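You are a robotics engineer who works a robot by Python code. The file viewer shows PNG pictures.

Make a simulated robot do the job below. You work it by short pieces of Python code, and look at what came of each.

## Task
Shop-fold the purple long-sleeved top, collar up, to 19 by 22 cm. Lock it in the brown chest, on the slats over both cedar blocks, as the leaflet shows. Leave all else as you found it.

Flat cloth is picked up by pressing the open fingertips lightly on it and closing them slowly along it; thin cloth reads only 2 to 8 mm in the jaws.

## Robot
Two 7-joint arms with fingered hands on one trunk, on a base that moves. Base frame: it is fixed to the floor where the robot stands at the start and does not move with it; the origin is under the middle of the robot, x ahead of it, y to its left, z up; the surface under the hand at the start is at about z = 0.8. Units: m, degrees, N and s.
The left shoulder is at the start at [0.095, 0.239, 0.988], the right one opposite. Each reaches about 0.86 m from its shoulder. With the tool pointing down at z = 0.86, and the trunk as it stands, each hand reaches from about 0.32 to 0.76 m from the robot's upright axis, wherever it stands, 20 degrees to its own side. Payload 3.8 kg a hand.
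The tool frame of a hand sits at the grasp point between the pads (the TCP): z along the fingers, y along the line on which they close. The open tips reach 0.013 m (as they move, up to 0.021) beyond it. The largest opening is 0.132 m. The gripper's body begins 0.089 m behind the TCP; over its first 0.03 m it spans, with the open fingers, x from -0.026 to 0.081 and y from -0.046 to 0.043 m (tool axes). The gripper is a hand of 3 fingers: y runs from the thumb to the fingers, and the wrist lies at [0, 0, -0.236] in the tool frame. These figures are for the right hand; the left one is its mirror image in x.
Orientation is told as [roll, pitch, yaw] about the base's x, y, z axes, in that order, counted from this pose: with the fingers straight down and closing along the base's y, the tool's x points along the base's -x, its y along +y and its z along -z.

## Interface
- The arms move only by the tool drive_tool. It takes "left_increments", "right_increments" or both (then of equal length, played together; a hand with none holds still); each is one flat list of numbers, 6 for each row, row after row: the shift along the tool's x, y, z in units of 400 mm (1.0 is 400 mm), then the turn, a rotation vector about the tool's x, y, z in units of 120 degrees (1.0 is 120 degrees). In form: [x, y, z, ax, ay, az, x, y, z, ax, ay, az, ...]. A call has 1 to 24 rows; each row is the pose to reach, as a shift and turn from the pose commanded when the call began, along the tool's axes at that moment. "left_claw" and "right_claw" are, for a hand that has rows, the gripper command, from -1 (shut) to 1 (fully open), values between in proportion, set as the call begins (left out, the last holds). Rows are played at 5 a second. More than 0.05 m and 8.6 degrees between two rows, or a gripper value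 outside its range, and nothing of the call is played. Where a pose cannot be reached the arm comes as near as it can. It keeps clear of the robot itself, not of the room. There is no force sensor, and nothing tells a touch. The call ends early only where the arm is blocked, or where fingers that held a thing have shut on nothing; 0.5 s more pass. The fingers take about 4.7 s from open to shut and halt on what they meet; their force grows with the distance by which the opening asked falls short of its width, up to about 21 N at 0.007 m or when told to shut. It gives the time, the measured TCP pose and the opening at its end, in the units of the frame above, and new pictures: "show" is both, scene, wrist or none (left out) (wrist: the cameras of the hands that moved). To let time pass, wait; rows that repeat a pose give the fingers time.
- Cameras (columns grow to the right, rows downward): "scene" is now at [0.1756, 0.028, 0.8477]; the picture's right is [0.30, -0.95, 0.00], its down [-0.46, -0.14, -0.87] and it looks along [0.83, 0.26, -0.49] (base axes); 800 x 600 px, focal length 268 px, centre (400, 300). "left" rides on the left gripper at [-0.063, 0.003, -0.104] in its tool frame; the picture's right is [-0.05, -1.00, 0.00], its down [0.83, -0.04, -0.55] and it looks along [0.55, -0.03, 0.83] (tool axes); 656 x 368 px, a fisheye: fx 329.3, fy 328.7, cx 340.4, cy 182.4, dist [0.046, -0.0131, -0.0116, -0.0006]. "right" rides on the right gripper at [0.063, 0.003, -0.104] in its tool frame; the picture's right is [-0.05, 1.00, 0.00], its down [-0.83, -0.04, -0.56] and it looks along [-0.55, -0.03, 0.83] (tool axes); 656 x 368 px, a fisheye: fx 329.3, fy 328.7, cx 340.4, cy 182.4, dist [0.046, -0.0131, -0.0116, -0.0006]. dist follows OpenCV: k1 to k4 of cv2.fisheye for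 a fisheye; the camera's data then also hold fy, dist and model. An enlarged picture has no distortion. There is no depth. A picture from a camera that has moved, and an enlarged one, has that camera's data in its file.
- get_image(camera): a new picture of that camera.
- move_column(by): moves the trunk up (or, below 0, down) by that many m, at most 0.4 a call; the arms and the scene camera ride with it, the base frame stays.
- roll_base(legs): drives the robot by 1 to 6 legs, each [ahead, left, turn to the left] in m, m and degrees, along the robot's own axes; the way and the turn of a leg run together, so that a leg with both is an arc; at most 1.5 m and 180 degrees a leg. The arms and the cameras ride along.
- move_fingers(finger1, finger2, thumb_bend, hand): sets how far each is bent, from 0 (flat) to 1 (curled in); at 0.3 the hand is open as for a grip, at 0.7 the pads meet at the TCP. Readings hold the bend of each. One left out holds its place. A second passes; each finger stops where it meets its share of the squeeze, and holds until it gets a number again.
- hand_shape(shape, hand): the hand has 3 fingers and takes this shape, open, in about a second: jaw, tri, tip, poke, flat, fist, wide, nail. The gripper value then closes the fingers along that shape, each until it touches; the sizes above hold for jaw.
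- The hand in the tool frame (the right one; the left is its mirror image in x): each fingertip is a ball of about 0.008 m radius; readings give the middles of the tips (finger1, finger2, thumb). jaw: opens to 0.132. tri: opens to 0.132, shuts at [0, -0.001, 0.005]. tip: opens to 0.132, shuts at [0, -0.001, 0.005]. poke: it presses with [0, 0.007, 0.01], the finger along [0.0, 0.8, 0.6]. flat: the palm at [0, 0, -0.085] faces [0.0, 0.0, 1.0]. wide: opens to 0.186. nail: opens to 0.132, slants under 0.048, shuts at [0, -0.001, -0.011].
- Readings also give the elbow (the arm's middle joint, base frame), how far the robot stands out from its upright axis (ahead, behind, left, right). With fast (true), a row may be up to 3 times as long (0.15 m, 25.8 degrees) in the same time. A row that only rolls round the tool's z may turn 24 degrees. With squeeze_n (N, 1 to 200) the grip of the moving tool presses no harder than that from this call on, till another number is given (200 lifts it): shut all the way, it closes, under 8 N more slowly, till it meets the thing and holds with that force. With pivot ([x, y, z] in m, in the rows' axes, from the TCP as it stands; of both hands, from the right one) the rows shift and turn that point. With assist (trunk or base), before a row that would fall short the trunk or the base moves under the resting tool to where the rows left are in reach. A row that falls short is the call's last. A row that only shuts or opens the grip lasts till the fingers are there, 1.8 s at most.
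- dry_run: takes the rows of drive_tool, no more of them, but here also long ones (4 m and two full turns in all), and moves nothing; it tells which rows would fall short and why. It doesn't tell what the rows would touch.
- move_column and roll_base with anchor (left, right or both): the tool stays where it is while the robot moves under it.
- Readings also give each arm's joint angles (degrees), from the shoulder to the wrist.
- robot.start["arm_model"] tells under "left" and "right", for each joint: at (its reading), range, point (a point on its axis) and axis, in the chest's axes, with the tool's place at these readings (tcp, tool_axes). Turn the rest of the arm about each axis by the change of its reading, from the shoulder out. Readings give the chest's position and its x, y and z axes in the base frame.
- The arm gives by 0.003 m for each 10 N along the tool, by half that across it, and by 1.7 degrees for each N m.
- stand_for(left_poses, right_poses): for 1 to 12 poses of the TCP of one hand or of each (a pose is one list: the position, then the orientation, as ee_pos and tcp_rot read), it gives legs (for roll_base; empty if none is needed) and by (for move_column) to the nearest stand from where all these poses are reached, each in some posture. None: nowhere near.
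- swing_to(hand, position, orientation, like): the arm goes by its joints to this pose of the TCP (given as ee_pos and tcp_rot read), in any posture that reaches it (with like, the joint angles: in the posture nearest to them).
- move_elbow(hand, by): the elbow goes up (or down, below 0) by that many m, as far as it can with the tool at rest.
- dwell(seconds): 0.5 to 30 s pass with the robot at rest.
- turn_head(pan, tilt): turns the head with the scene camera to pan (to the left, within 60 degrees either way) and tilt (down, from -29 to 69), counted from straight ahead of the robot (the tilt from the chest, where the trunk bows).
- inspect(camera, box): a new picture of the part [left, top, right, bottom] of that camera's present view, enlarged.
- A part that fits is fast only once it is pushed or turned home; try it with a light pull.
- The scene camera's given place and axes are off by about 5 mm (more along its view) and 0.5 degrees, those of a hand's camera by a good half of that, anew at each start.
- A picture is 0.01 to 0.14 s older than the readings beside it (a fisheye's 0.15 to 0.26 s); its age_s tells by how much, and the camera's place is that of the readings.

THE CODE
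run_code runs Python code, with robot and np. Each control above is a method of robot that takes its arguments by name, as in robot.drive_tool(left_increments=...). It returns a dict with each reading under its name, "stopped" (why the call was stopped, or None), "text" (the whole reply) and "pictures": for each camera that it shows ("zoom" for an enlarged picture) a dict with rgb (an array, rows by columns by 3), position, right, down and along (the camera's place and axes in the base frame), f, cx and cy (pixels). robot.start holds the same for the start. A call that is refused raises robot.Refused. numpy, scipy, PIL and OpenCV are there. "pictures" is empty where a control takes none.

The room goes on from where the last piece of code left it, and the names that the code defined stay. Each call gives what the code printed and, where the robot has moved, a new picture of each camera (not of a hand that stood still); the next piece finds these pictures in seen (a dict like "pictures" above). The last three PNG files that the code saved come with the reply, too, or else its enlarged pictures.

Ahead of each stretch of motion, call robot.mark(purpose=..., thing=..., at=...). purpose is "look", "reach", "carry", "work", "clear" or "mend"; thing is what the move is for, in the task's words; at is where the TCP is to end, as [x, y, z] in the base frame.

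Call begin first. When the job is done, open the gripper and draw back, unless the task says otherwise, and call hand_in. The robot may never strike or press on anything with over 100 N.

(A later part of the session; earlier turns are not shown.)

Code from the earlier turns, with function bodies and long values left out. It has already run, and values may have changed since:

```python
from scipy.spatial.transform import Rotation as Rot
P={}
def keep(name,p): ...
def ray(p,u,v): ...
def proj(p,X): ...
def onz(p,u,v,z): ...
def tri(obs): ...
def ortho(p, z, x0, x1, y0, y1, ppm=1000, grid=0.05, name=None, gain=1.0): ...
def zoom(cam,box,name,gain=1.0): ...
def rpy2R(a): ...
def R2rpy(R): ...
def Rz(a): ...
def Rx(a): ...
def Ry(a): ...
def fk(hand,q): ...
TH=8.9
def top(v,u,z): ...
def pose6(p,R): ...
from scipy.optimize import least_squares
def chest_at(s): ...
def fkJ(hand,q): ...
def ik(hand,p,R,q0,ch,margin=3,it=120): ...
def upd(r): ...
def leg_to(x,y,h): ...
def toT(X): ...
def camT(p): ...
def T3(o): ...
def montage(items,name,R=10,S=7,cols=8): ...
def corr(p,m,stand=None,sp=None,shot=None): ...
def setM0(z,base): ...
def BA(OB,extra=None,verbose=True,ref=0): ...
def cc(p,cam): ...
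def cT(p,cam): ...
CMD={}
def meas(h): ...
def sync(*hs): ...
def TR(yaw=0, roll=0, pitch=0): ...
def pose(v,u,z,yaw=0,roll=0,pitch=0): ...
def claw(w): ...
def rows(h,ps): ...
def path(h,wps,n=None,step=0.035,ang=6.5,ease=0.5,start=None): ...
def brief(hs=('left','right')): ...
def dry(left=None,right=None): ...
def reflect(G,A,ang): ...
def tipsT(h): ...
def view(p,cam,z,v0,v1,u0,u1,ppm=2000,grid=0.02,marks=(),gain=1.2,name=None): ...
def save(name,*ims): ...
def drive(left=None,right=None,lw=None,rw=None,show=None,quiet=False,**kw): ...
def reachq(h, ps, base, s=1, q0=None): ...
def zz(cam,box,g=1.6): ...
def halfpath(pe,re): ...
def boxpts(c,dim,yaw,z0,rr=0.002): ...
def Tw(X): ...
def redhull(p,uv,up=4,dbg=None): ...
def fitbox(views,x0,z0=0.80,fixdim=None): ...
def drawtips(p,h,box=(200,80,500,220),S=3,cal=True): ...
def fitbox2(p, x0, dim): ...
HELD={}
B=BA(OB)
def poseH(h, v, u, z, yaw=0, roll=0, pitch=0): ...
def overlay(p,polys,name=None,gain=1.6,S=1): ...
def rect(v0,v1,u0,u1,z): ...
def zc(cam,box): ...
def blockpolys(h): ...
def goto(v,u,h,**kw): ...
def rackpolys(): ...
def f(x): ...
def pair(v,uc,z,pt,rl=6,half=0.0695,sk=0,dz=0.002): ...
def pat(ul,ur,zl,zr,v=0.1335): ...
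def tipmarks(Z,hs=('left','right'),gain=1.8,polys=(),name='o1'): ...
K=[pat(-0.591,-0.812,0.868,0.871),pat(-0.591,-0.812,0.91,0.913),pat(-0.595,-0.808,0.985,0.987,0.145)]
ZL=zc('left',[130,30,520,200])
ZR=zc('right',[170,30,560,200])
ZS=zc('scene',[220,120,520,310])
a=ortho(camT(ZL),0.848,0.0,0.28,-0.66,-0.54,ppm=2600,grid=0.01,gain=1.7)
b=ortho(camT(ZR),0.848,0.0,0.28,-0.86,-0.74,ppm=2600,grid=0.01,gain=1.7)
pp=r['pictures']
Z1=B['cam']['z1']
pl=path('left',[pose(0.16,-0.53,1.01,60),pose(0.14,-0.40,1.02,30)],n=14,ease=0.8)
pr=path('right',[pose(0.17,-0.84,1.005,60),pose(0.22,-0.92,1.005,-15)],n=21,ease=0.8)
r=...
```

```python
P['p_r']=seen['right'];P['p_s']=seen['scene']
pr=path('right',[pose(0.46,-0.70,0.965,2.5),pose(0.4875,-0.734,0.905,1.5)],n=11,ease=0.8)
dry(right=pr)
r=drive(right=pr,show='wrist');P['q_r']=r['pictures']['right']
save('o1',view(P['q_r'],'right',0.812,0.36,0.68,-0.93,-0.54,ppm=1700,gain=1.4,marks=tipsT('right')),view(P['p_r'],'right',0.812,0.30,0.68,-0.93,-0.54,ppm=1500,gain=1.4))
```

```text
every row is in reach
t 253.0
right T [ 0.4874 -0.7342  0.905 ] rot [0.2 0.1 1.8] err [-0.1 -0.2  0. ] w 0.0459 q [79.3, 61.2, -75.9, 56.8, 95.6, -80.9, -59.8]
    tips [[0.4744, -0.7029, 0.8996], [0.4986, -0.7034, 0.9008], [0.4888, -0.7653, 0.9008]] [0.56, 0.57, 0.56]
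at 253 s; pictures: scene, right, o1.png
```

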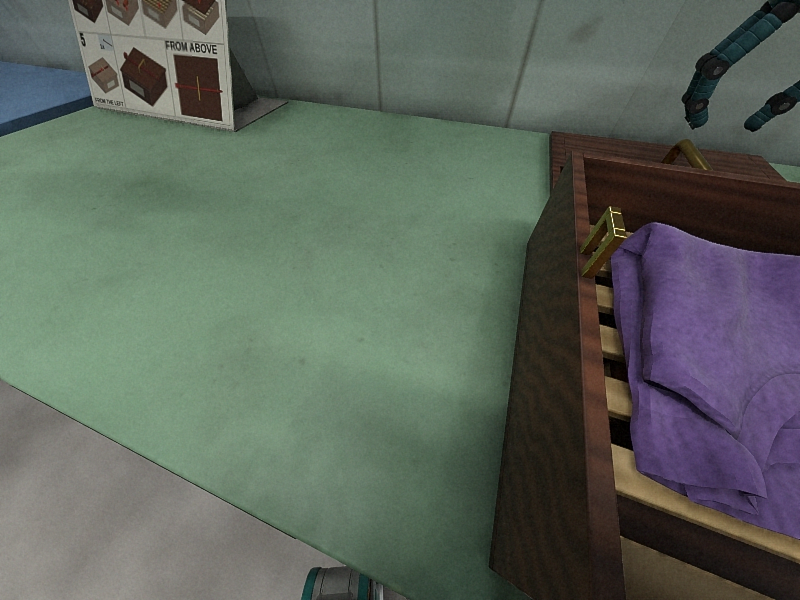

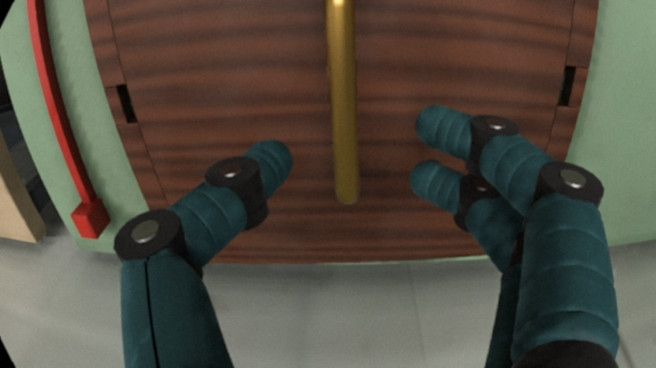

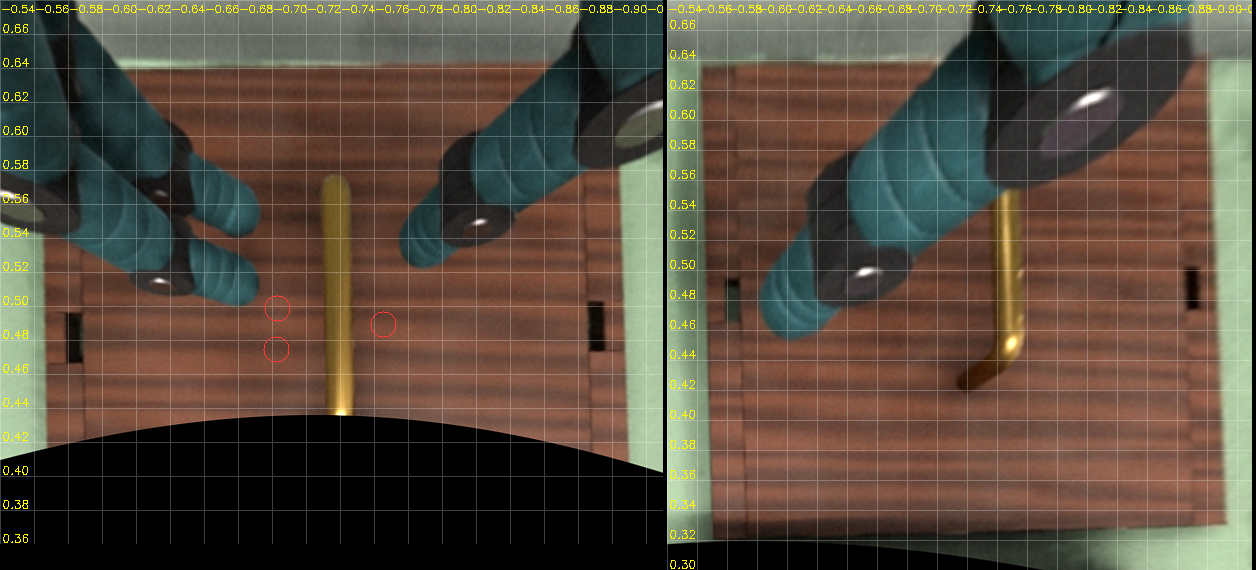

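```python
robot.mark(purpose="reach", thing="the lid's handle", at=top(0.4846,-0.7372,0.8585).tolist())
r=drive(right=path('right',[pose(0.4846,-0.7372,0.858,1.1)],n=5,ease=1),quiet=True)
r=drive(right=[CMD['right']],rw=0,squeeze_n=200,show='wrist');P['r_r']=r['pictures']['right']
view(P['r_r'],'right',0.8108,0.40,0.68,-0.93,-0.54,ppm=2200,gain=1.4,name='o1');
```

```text
t 256.6
right T [ 0.4846 -0.7379  0.8582] rot [0.2 0.1 1.2] err [ 0.2 -0.7  0.2] w 0.0108 q [76.0, 59.4, -78.0, 55.3, 95.8, -75.7, -60.0]
    tips [[0.4721, -0.7259, 0.8533], [0.4965, -0.7262, 0.8532], [0.4852, -0.7497, 0.8549]] [0.68, 0.68, 0.67]
at 257 s; pictures: scene, right, o1.png
```

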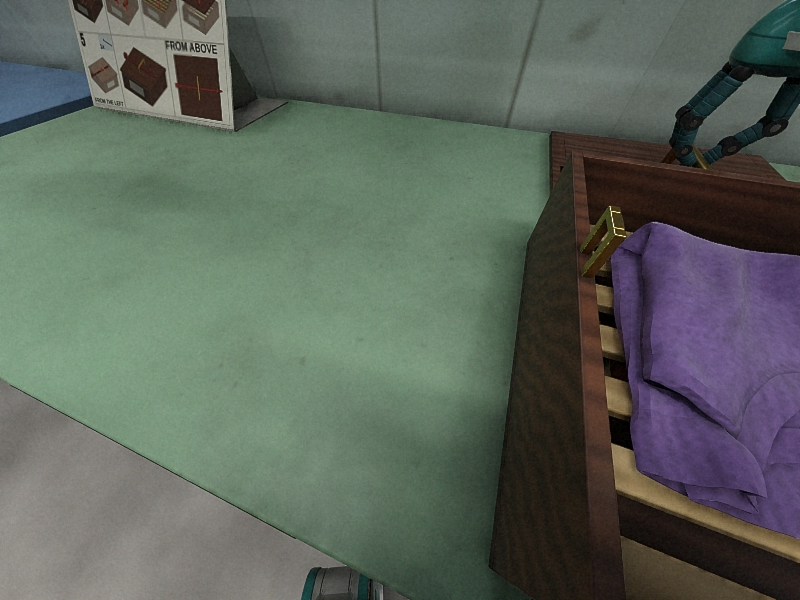

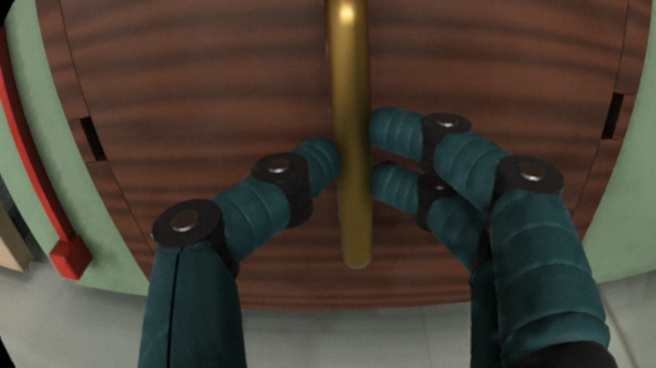

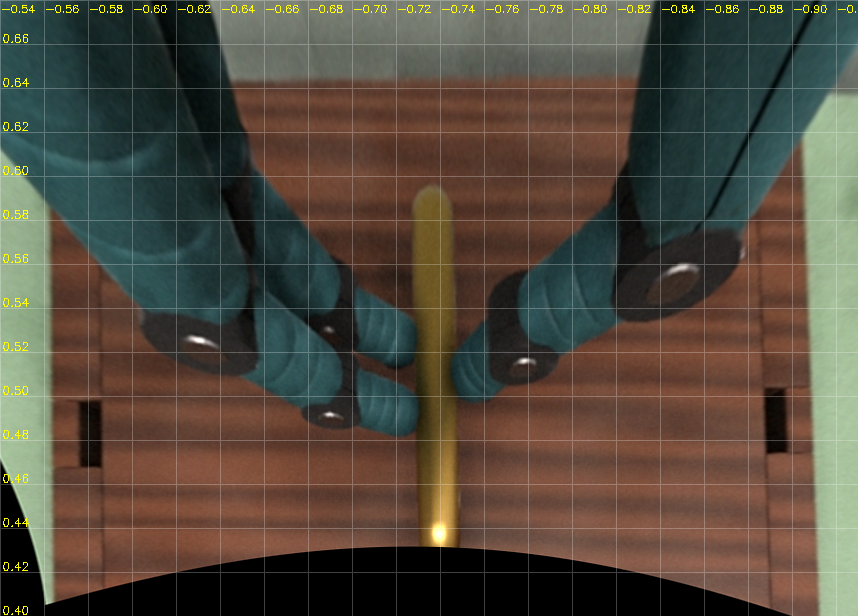

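```python
p,R=meas('right');HELD['right']=(R.T@(top(0.486,-0.7368,0.8113)-p),R.T@Rz(TH+1.2));print(HELD['right'][0])
robot.mark(purpose="carry", thing="the lid", at=top(0.27,-0.70,1.02).tolist())
pr1=path('right',[poseH('right',0.483,-0.7368,0.83,1.2),poseH('right',0.478,-0.735,0.88,1.0)],n=7,ease=0.8)
r=drive(right=pr1,show='wrist')
```

```text
[-0.00146017  0.00091596  0.04690101]
STOPPED stopped in row 5 (right hand): the held thing left the tool; the commanded pose is now the measured one
t 258.0
right T [ 0.4782 -0.7375  0.9079] rot [0.1 0.  1.3] err [0. 0. 0.] w 0.0 q [79.2, 63.8, -76.4, 61.4, 95.9, -80.4, -57.2]
    tips [[0.4658, -0.734, 0.9036], [0.4902, -0.7333, 0.9038], [0.4782, -0.7407, 0.9063]] [0.72, 0.72, 0.71]
at 258 s; pictures: scene, right
```

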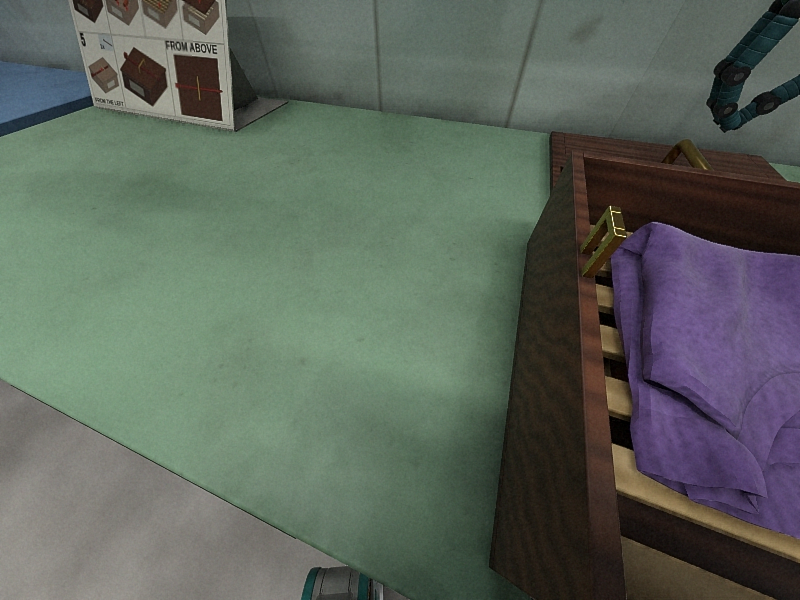

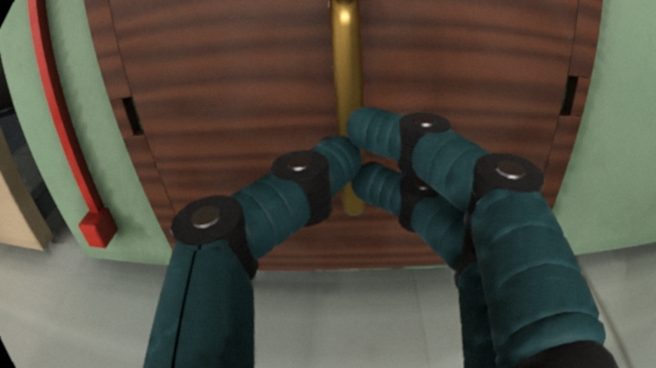

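```python
view(r['pictures']['right'],'right',0.8113,0.40,0.68,-0.93,-0.54,ppm=2200,gain=1.4,name='o1');
```

```text
at 258 s; pictures: o1.png
```

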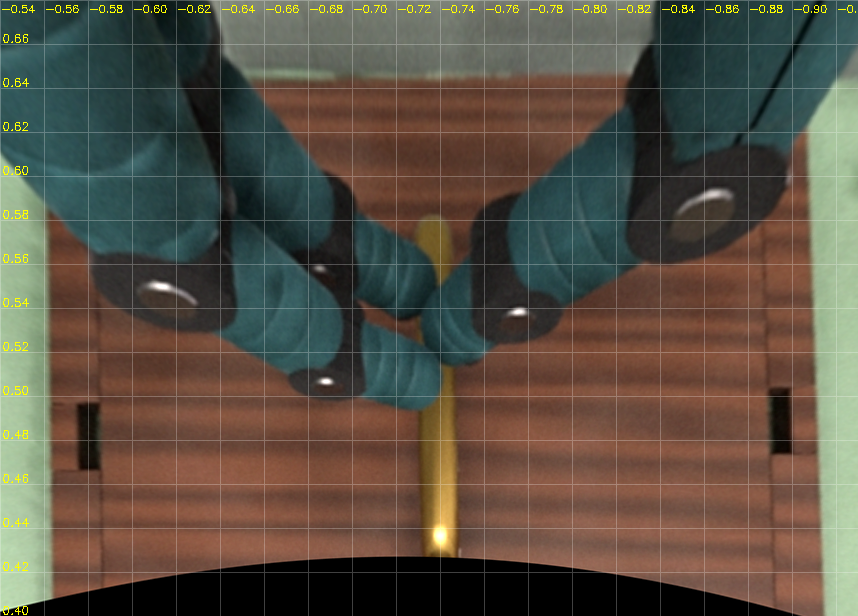

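```python
robot.mark(purpose="mend", thing="hook the lid's handle", at=top(0.4855,-0.7372,0.8455).tolist())
sync('right')
pr=[pose(v,-0.7372,z,1.1) for v,z in((0.479,0.906),(0.481,0.902),(0.483,0.896),(0.485,0.887),(0.4855,0.876),(0.4855,0.864),(0.4855,0.853),(0.4855,0.847),(0.4855,0.8455))]
r=drive(right=pr,rw=0.034,quiet=True)
r=drive(right=[CMD['right']],rw=0,squeeze_n=200,show='wrist')
save('o1',zz('right',[230,60,470,300],1.5))
```

```text
t 262.5
right T [ 0.4857 -0.7377  0.8471] rot [0.2 0.  1.2] err [ 0.3 -0.4  1.6] w 0.0 q [74.3, 58.2, -75.9, 54.0, 94.1, -75.6, -60.4]
    tips [[0.4739, -0.7343, 0.8436], [0.4974, -0.735, 0.8438], [0.4861, -0.7403, 0.8466]] [0.72, 0.72, 0.74]
at 263 s; pictures: scene, right, o1.png
```

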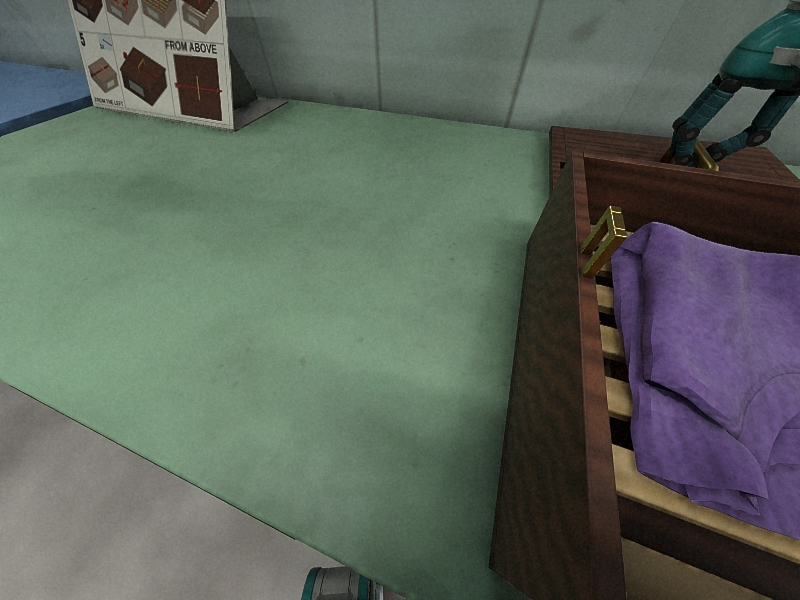

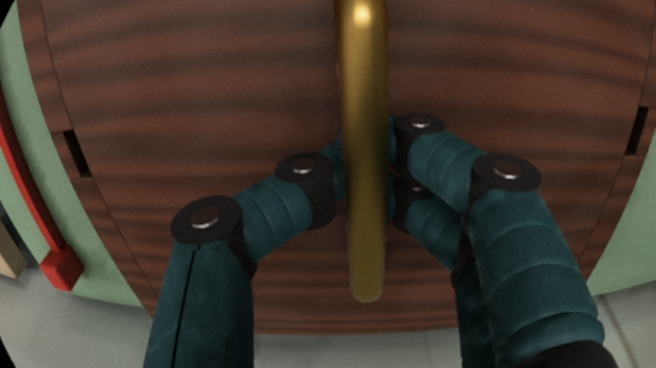

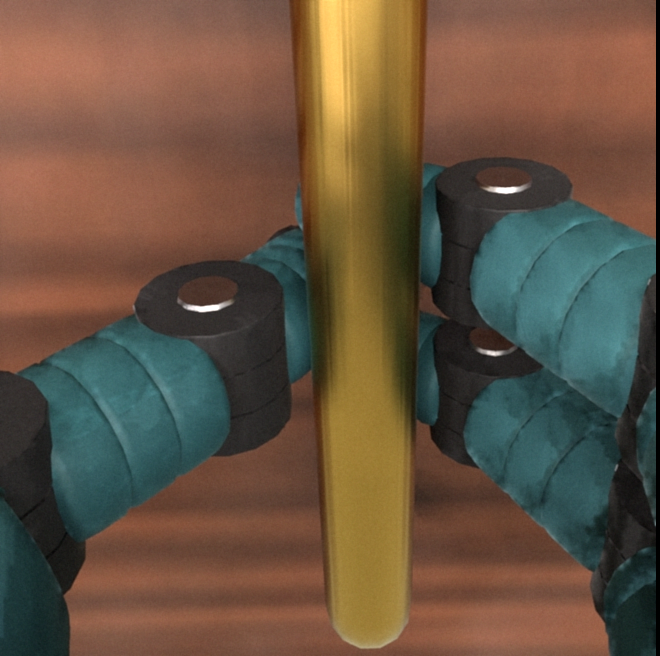

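```python
import inspect as _insp
brief()
pr=robot.get_image(camera='right'); ps=robot.get_image(camera='scene')
print(pr.keys())
P['L0_r']=pr['pictures']['right']; P['L0_s']=ps['pictures']['scene']
from PIL import Image
Image.fromarray(P['L0_r']['rgb']).resize((1312,736),Image.LANCZOS).save('a.png')
Image.fromarray(P['L0_s']['rgb']).resize((1200,900),Image.LANCZOS).save('b.png')
```

```text
left T [ 0.106  -0.0916  1.0199] rot [-0.1 -0.1 51. ] err [ 0.3 -0.2  0.4] w 0.0497 q [93.0, 83.2, -79.9, 106.2, -77.1, 85.1, -16.9]
    tips [[0.0877, -0.0615, 1.0156], [0.0728, -0.0798, 1.0147], [0.1318, -0.1127, 1.016]] [0.55, 0.55, 0.55]
right T [ 0.4857 -0.7377  0.8471] rot [0.2 0.  1.2] err [ 0.3 -0.4  1.6] w 0.0 q [74.3, 58.2, -75.9, 54.0, 94.1, -75.6, -60.4]
    tips [[0.4739, -0.7343, 0.8436], [0.4974, -0.735, 0.8438], [0.4861, -0.7403, 0.8466]] [0.72, 0.72, 0.74]
dict_keys(['stopped', 'text', 'taken', 'pictures'])
at 263 s; pictures: a.png, b.png
```

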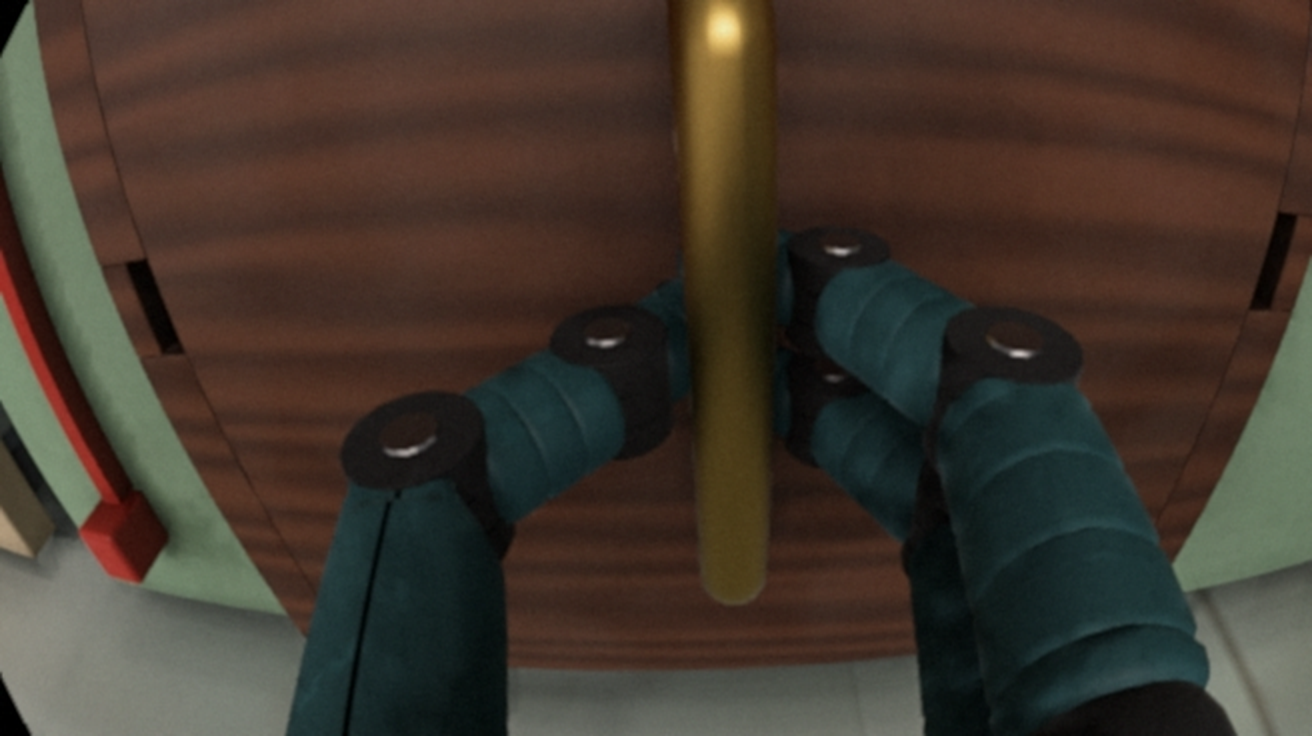

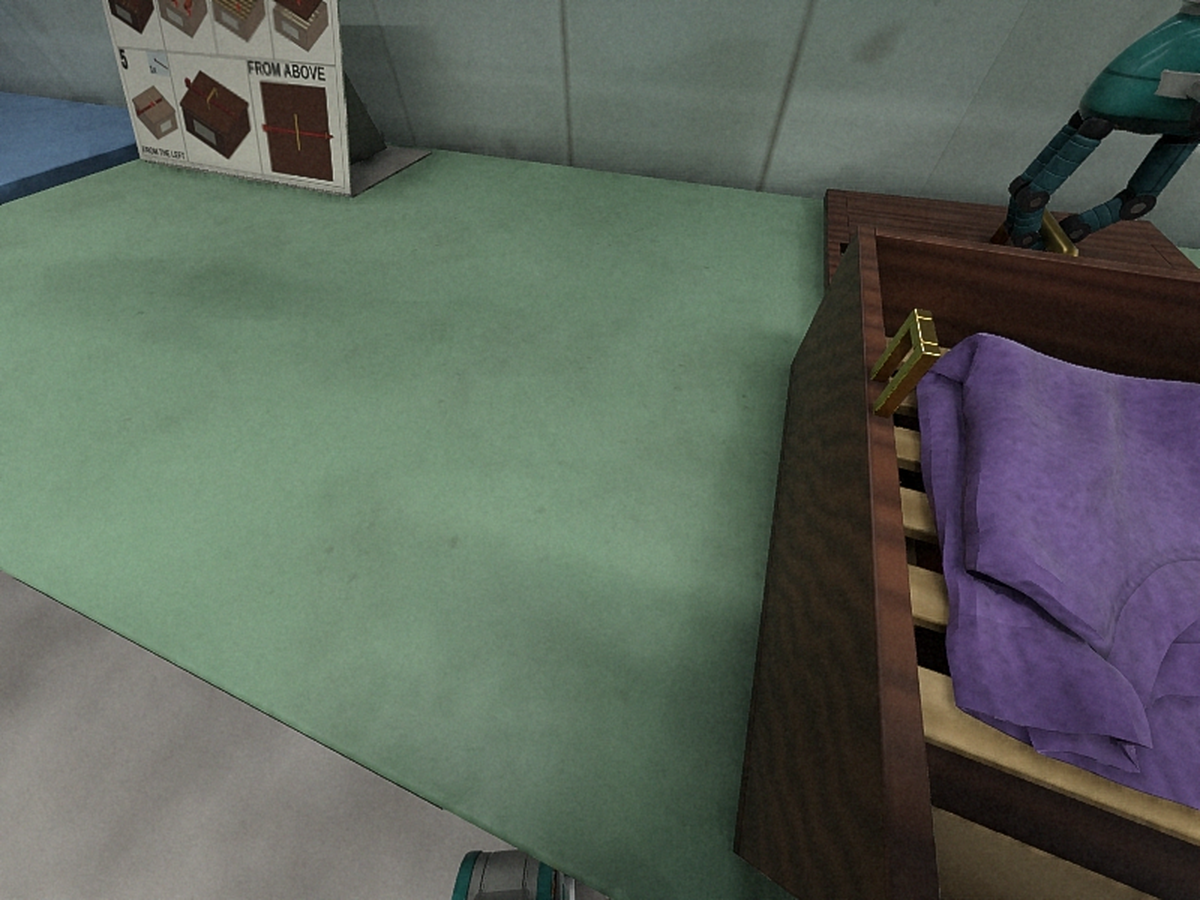

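```python
import dis
for n in ['CAL','HELD','CMD','TH','CH']:
    print(n, globals()[n])
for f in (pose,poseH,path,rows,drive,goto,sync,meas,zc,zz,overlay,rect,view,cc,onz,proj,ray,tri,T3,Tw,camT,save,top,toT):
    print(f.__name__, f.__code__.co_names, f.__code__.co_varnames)
Z1=zc('right',[20,110,120,200]); Z2=zc('right',[586,85,656,175])
print(type(Z1), Z1.keys() if isinstance(Z1,dict) else None)
Image.fromarray(np.clip(Z1['rgb']*1.8,0,255).astype('uint8')).save('a.png')
Image.fromarray(np.clip(Z2['rgb']*1.8,0,255).astype('uint8')).save('b.png')
print(Z1['rgb'].shape,Z2['rgb'].shape)
```

```text
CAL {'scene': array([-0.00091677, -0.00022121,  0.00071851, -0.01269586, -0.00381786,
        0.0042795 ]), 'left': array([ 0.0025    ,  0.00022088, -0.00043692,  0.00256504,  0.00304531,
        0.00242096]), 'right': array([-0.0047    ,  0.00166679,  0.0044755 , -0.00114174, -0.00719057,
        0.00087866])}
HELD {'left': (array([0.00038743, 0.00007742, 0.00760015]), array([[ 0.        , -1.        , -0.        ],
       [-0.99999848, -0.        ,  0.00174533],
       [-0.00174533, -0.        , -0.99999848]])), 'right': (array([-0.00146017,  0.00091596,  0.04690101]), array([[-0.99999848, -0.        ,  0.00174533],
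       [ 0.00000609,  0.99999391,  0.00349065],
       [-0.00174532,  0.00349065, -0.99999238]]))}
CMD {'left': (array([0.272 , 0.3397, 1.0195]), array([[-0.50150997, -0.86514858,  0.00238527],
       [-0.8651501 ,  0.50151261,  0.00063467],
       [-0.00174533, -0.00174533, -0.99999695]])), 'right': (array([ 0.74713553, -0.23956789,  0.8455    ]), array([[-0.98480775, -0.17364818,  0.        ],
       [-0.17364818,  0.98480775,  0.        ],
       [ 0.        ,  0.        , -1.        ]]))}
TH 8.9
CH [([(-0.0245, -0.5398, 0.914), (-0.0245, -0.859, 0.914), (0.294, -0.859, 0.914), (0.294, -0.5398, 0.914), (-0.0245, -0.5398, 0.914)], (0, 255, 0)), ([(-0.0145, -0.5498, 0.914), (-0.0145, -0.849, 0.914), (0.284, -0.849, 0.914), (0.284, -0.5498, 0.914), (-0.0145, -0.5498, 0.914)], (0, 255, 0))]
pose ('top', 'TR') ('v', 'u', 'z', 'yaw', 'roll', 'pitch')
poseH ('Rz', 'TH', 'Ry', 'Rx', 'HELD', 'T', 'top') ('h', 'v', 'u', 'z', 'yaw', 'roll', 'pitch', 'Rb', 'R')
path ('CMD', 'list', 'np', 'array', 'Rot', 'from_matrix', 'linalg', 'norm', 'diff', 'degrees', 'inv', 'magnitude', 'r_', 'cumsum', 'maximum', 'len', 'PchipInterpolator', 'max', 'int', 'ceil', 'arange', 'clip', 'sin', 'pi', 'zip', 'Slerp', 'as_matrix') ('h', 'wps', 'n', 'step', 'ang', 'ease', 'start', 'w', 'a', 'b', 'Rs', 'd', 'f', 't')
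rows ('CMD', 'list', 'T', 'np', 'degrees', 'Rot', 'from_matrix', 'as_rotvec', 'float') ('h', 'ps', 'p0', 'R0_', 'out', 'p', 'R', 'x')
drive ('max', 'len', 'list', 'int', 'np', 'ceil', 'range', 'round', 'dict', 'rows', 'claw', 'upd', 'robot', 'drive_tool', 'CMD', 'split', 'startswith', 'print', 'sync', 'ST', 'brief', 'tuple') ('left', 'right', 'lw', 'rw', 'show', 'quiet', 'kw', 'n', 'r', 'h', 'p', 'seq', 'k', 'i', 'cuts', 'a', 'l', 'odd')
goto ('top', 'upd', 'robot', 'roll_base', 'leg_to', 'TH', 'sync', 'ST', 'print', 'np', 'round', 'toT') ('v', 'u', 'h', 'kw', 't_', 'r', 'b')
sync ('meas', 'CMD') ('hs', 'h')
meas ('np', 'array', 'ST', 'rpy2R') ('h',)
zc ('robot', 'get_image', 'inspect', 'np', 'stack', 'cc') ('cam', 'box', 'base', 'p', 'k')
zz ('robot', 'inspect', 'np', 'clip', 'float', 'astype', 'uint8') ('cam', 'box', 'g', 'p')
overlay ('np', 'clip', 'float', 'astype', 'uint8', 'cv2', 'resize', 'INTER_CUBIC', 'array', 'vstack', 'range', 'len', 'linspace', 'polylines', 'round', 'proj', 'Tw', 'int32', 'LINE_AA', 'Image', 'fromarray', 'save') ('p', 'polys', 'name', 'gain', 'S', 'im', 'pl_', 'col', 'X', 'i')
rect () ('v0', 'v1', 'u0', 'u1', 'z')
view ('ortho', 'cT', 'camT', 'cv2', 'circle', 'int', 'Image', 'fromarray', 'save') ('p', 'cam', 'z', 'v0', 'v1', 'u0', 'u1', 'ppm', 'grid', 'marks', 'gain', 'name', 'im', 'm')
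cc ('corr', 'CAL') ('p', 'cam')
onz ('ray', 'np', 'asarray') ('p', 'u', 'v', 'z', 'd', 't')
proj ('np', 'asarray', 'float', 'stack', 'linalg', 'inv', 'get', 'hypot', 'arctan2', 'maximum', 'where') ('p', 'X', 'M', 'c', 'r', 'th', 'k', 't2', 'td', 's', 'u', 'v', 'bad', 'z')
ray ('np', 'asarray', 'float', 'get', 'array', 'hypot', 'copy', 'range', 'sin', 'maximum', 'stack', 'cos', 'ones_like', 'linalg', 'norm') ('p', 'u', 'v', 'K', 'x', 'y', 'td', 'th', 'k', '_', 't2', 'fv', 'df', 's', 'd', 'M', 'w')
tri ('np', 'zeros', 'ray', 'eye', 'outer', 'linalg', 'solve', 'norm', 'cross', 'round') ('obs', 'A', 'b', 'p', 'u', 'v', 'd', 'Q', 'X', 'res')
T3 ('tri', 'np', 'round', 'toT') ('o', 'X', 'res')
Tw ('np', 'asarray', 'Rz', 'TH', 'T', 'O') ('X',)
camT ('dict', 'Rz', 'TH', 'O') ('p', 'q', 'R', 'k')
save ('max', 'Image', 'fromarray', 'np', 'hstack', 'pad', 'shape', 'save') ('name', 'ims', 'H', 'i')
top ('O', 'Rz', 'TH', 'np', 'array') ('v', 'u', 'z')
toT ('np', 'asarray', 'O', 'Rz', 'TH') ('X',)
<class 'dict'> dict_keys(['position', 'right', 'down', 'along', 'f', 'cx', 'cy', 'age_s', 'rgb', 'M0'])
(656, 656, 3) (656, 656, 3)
at 263 s; pictures: a.png, b.png
```

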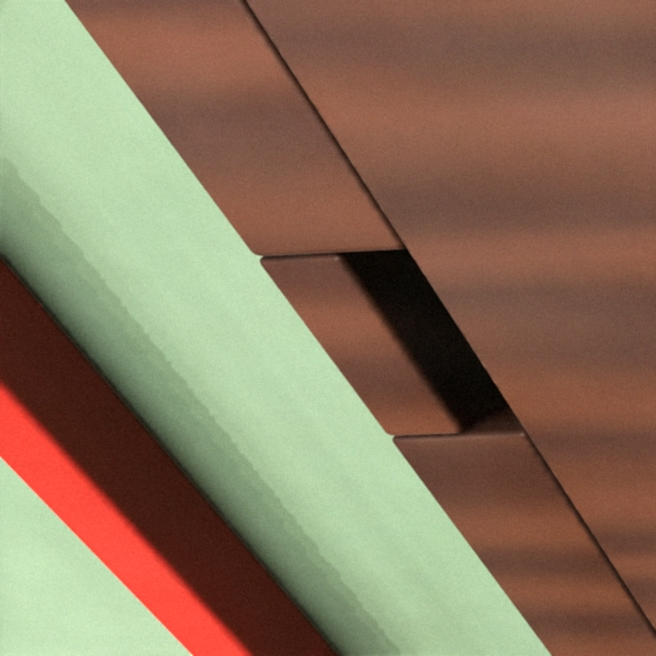

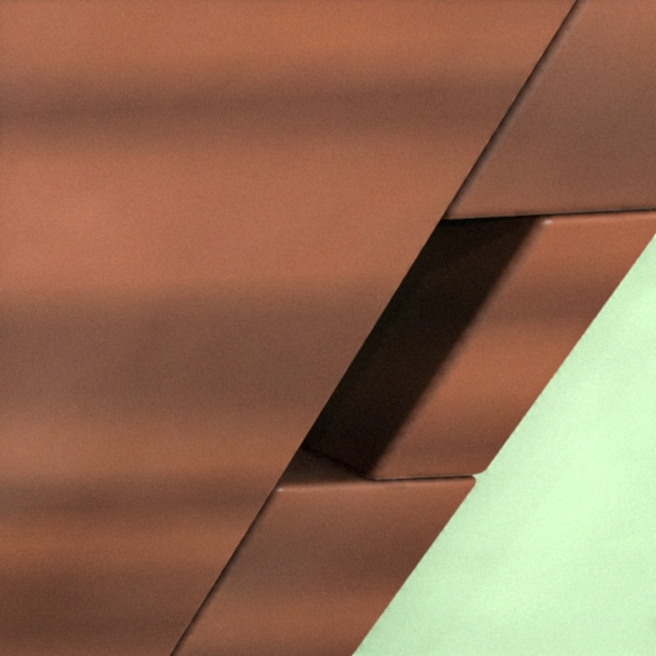

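```python
def lidfit(obs,x0,free=None,dims=(0.15475,0.00475,0.015,0.1715)):
    # obs: (Z,(su,kind,sv),px)
    def pts(x,d):
        R=Rz(x[3])@Ry(x[4])@Rx(x[5]); out=[]
        for Z,(su,k,sv),px in obs:
            uu={'i':d[0]-d[1],'o':d[0]+d[1],'e':d[3]}[k]
            out.append(x[:3]+R@np.array([sv*d[2],su*uu,0]))
        return out
    def res(x):
        d=list(dims)
        if len(x)>6: d[1]=x[6]; d[2]=x[7]; d[3]=x[8]
        return np.concatenate([np.ravel(proj(o[0],Tw(X)))-np.array(o[2]) for o,X in zip(obs,pts(x,d))])
    s=least_squares(res,x0,x_scale=[.001]*3+[.3]*3+[.001]*(len(x0)-6))
    return s.x,s.fun
obs=[(Z1,(-1,'i',-1),(406,250)),(Z1,(-1,'o',-1),(338,254)),(Z1,(-1,'o',1),(468,435)),(Z1,(-1,'i',1),(524,433)),(Z1,(-1,'e',-1),(256,255)),(Z1,(-1,'e',1),(394,436)),
(Z2,(1,'i',-1),(444,219)),(Z2,(1,'o',-1),(547,217)),(Z2,(1,'o',1),(370,480)),(Z2,(1,'i',1),(282,485)),(Z2,(1,'e',1),(477,476))]
x,f=lidfit(obs,np.array([.486,-.737,.815,1.2,0,0]));print(x.round(4),f.round(1))
x,f=lidfit(obs,np.array([.486,-.737,.815,1.2,0,0,.00475,.015,.1715]));print(x.round(4),f.round(1))
p=cc(P['L0_r'],'right')
print([toT(onz(p,u/2,v/2,x[2])).round(4) for u,v in [(520,669),(700,667),(900,657),(300,632),(1180,548),(35,10)]])
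```

```text
[ 0.4865 -0.7335  0.8205  1.1816 -0.4062  0.3706] [-0.9 -0.1  2.  -0.7 -2.5 -1.1 -0.1 -1.6  2.4  2.4 -1.8  1.1  3.5  2.
 -1.7 -1.  -1.9  0.2  0.1 -1.   0.3 -0.6]
[ 0.4865 -0.7334  0.8205  1.1606 -0.4613  0.3179  0.0049  0.0151  0.1715] [ 0.2 -0.7  1.  -1.2 -2.9 -0.4  1.3 -1.1  1.8  1.9 -1.8  1.8  2.3  1.5
 -0.2 -1.7 -1.   0.6 -1.4 -0.5  0.1 -0.1]
[array([ 0.6504, -0.8104,  0.8205]), array([ 0.6471, -0.7415,  0.8205]), array([ 0.649 , -0.6651,  0.8205]), array([ 0.6375, -0.9029,  0.8205]), array([ 0.6024, -0.5571,  0.8205]), array([ 0.3985, -0.9038,  0.8205])]
at 263 s; pictures: none, as the robot has not moved
```

```python
def setHELD(h,x):
    p,R=meas(h); Rb=Rz(TH)@Rz(x[3])@Ry(x[4])@Rx(x[5])
    HELD[h]=(R.T@(top(*x[:3])-p), R.T@Rb)
xl=np.array([0.4865,-0.7335,0.8205,1.17,0,0])
setHELD('right',xl)
print(HELD['right'])
q=poseH('right',0.4865,-0.7335,0.8205,1.17); print(toT(q[0]), np.degrees(Rot.from_matrix(q[1].T@CMD['right'][1]).as_rotvec()))
ps=path('right',[poseH('right',0.481,-0.7335,0.86,1.17),poseH('right',0.476,-0.733,0.935,1.0),poseH('right',0.44,-0.728,0.977,0.8),poseH('right',0.27,-0.70,0.98,0)],n=24,ease=1.0)
print(np.round([toT(p[0]) for p in ps],4))
dry(right=ps)
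```

```text
(array([-0.00089267,  0.00405716,  0.02661432]), array([[-0.99999986, -0.0005236 ,  0.        ],
       [-0.0005236 ,  0.99999377,  0.00349065],
       [-0.00000183,  0.00349065, -0.99999391]]))
[ 0.48569444 -0.73766782  0.8471    ] [ 0.19999995 -0.00017453  0.0999999 ]
[[ 0.4844 -0.7373  0.8527]
 [ 0.4833 -0.7375  0.8604]
 [ 0.4822 -0.7376  0.869 ]
 [ 0.481  -0.7377  0.8789]
 [ 0.4799 -0.7376  0.8905]
 [ 0.479  -0.7376  0.9042]
 [ 0.4783 -0.7375  0.9202]
 [ 0.4774 -0.7374  0.9377]
 [ 0.476  -0.7373  0.9556]
 [ 0.4709 -0.7366  0.9741]
 [ 0.4565 -0.7347  0.9937]
 [ 0.4391 -0.7322  1.0036]
 [ 0.4223 -0.7295  1.0044]
 [ 0.4048 -0.7268  1.005 ]
 [ 0.387  -0.7239  1.0055]
 [ 0.3694 -0.7211  1.0059]
 [ 0.3525 -0.7183  1.0062]
 [ 0.3366 -0.7157  1.0063]
 [ 0.3221 -0.7132  1.0064]
 [ 0.3091 -0.7111  1.0065]
 [ 0.2976 -0.7091  1.0066]
 [ 0.2874 -0.7073  1.0066]
 [ 0.278  -0.7057  1.0066]
 [ 0.2691 -0.7042  1.0066]]
every row is in reach
at 263 s; pictures: scene
```

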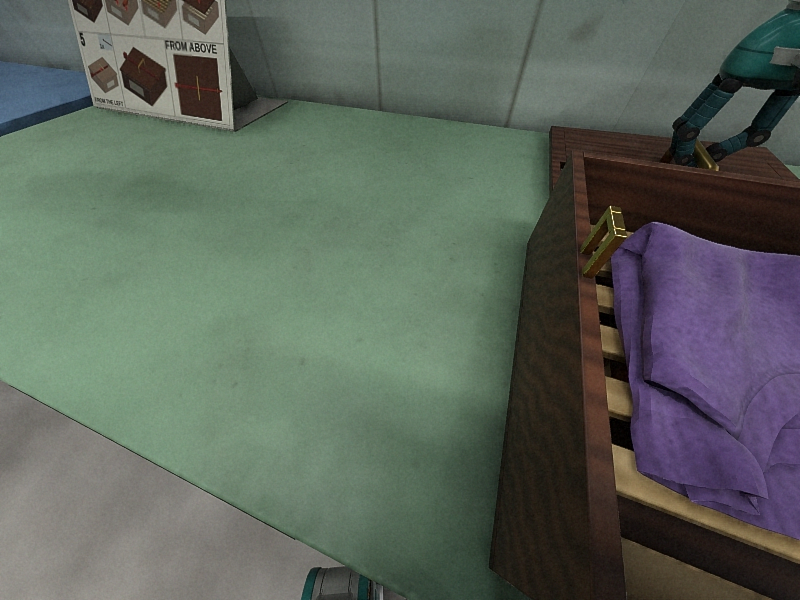

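```python
robot.mark(purpose='carry',thing='lid of the brown chest',at=ps[-1][0].tolist())
r=drive(right=ps,show='both')
P['L1_r']=r['pictures']['right']; P['L1_s']=r['pictures']['scene']
```

```text
t 268.4
right T [ 0.2691 -0.7045  1.0068] rot [ 0.4  0.2 -0. ] err [ 0.1 -0.3  0.2] w 0.0 q [84.4, 88.5, -71.3, 120.5, 101.3, -84.5, -18.9]
    tips [[0.2574, -0.7008, 1.0034], [0.2815, -0.7018, 1.003], [0.269, -0.7075, 1.0047]] [0.72, 0.72, 0.72]
at 268 s; pictures: scene, right
```

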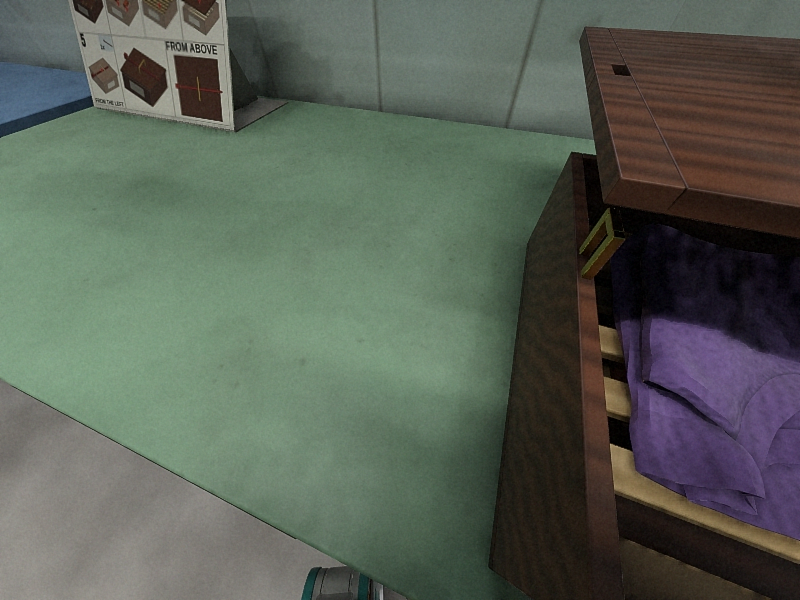

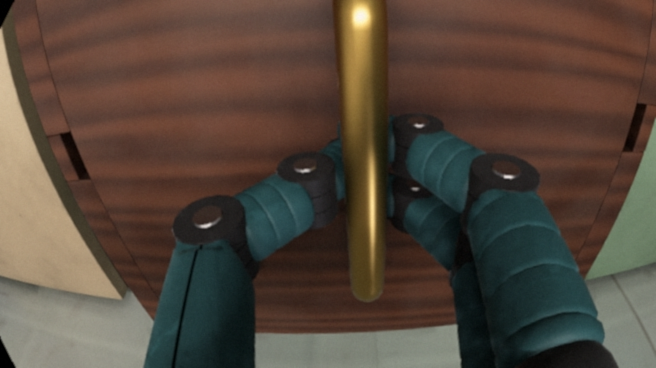

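```python
robot.mark(purpose='carry',thing='lid of the brown chest',at=poseH('right',0.135,-0.6994,0.965,0)[0].tolist())
r=goto(-0.29,-0.70,0,anchor='right'); brief()
```

```text
base None [-0.2863 -0.6966] -0.2
left T [ 0.1479 -0.3772  1.0193] rot [-0.1 -0.1 30.5] err [0. 0. 0.] w 0.0497 q [92.9, 83.1, -79.9, 106.1, -77.2, 85.0, -16.9]
    tips [[0.1413, -0.3425, 1.015], [0.121, -0.3545, 1.0141], [0.1647, -0.4059, 1.0154]] [0.55, 0.55, 0.55]
right T [ 0.2722 -0.7071  1.0057] rot [ 0.4 -0.3 -0.2] err [0. 0. 0.] w 0.0 q [101.0, 23.4, -74.9, 53.9, 95.1, -91.4, -38.7]
    tips [[0.2605, -0.7034, 1.0022], [0.2846, -0.7045, 1.002], [0.2718, -0.7088, 1.0031]] [0.72, 0.72, 0.72]
at 273 s; pictures: scene, right, left
```

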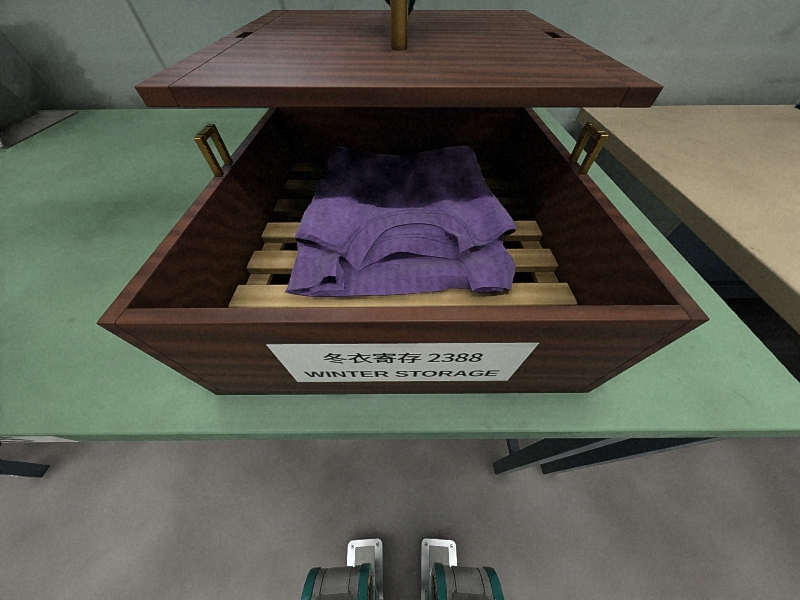

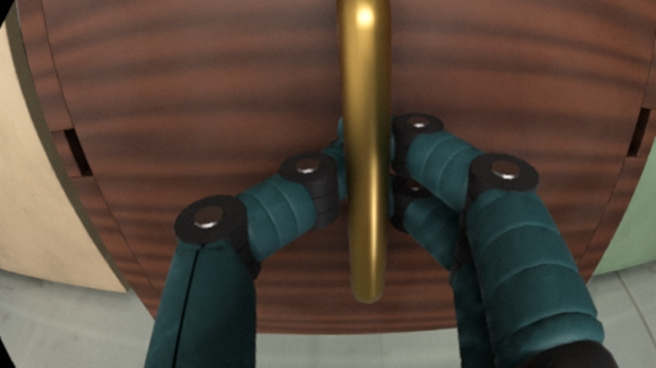

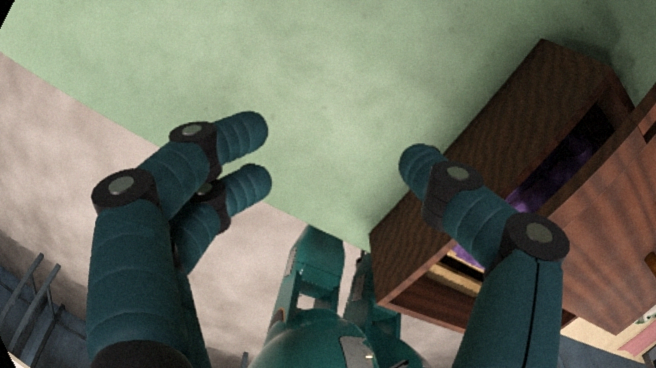

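```python
ZL=zc('scene',[120,0,300,180]); ZR=zc('scene',[505,0,685,180])
ZL2=zc('scene',[80,270,180,370]); ZR2=zc('scene',[630,270,730,370])
g=lambda Z,k=1.8: np.clip(Z['rgb']*k,0,255).astype('uint8')
print(ZL['rgb'].shape,ZL2['rgb'].shape)
save('a.png',g(ZL),g(ZR)); save('b.png',g(ZL2),g(ZR2))
Z1=zc('right',[20,110,120,200]); Z2=zc('right',[586,85,656,175])
save('c.png',g(Z1),g(Z2))
```

```text
(600, 800, 3) (600, 800, 3)
at 273 s; pictures: a.png.png, b.png.png, c.png.png
```

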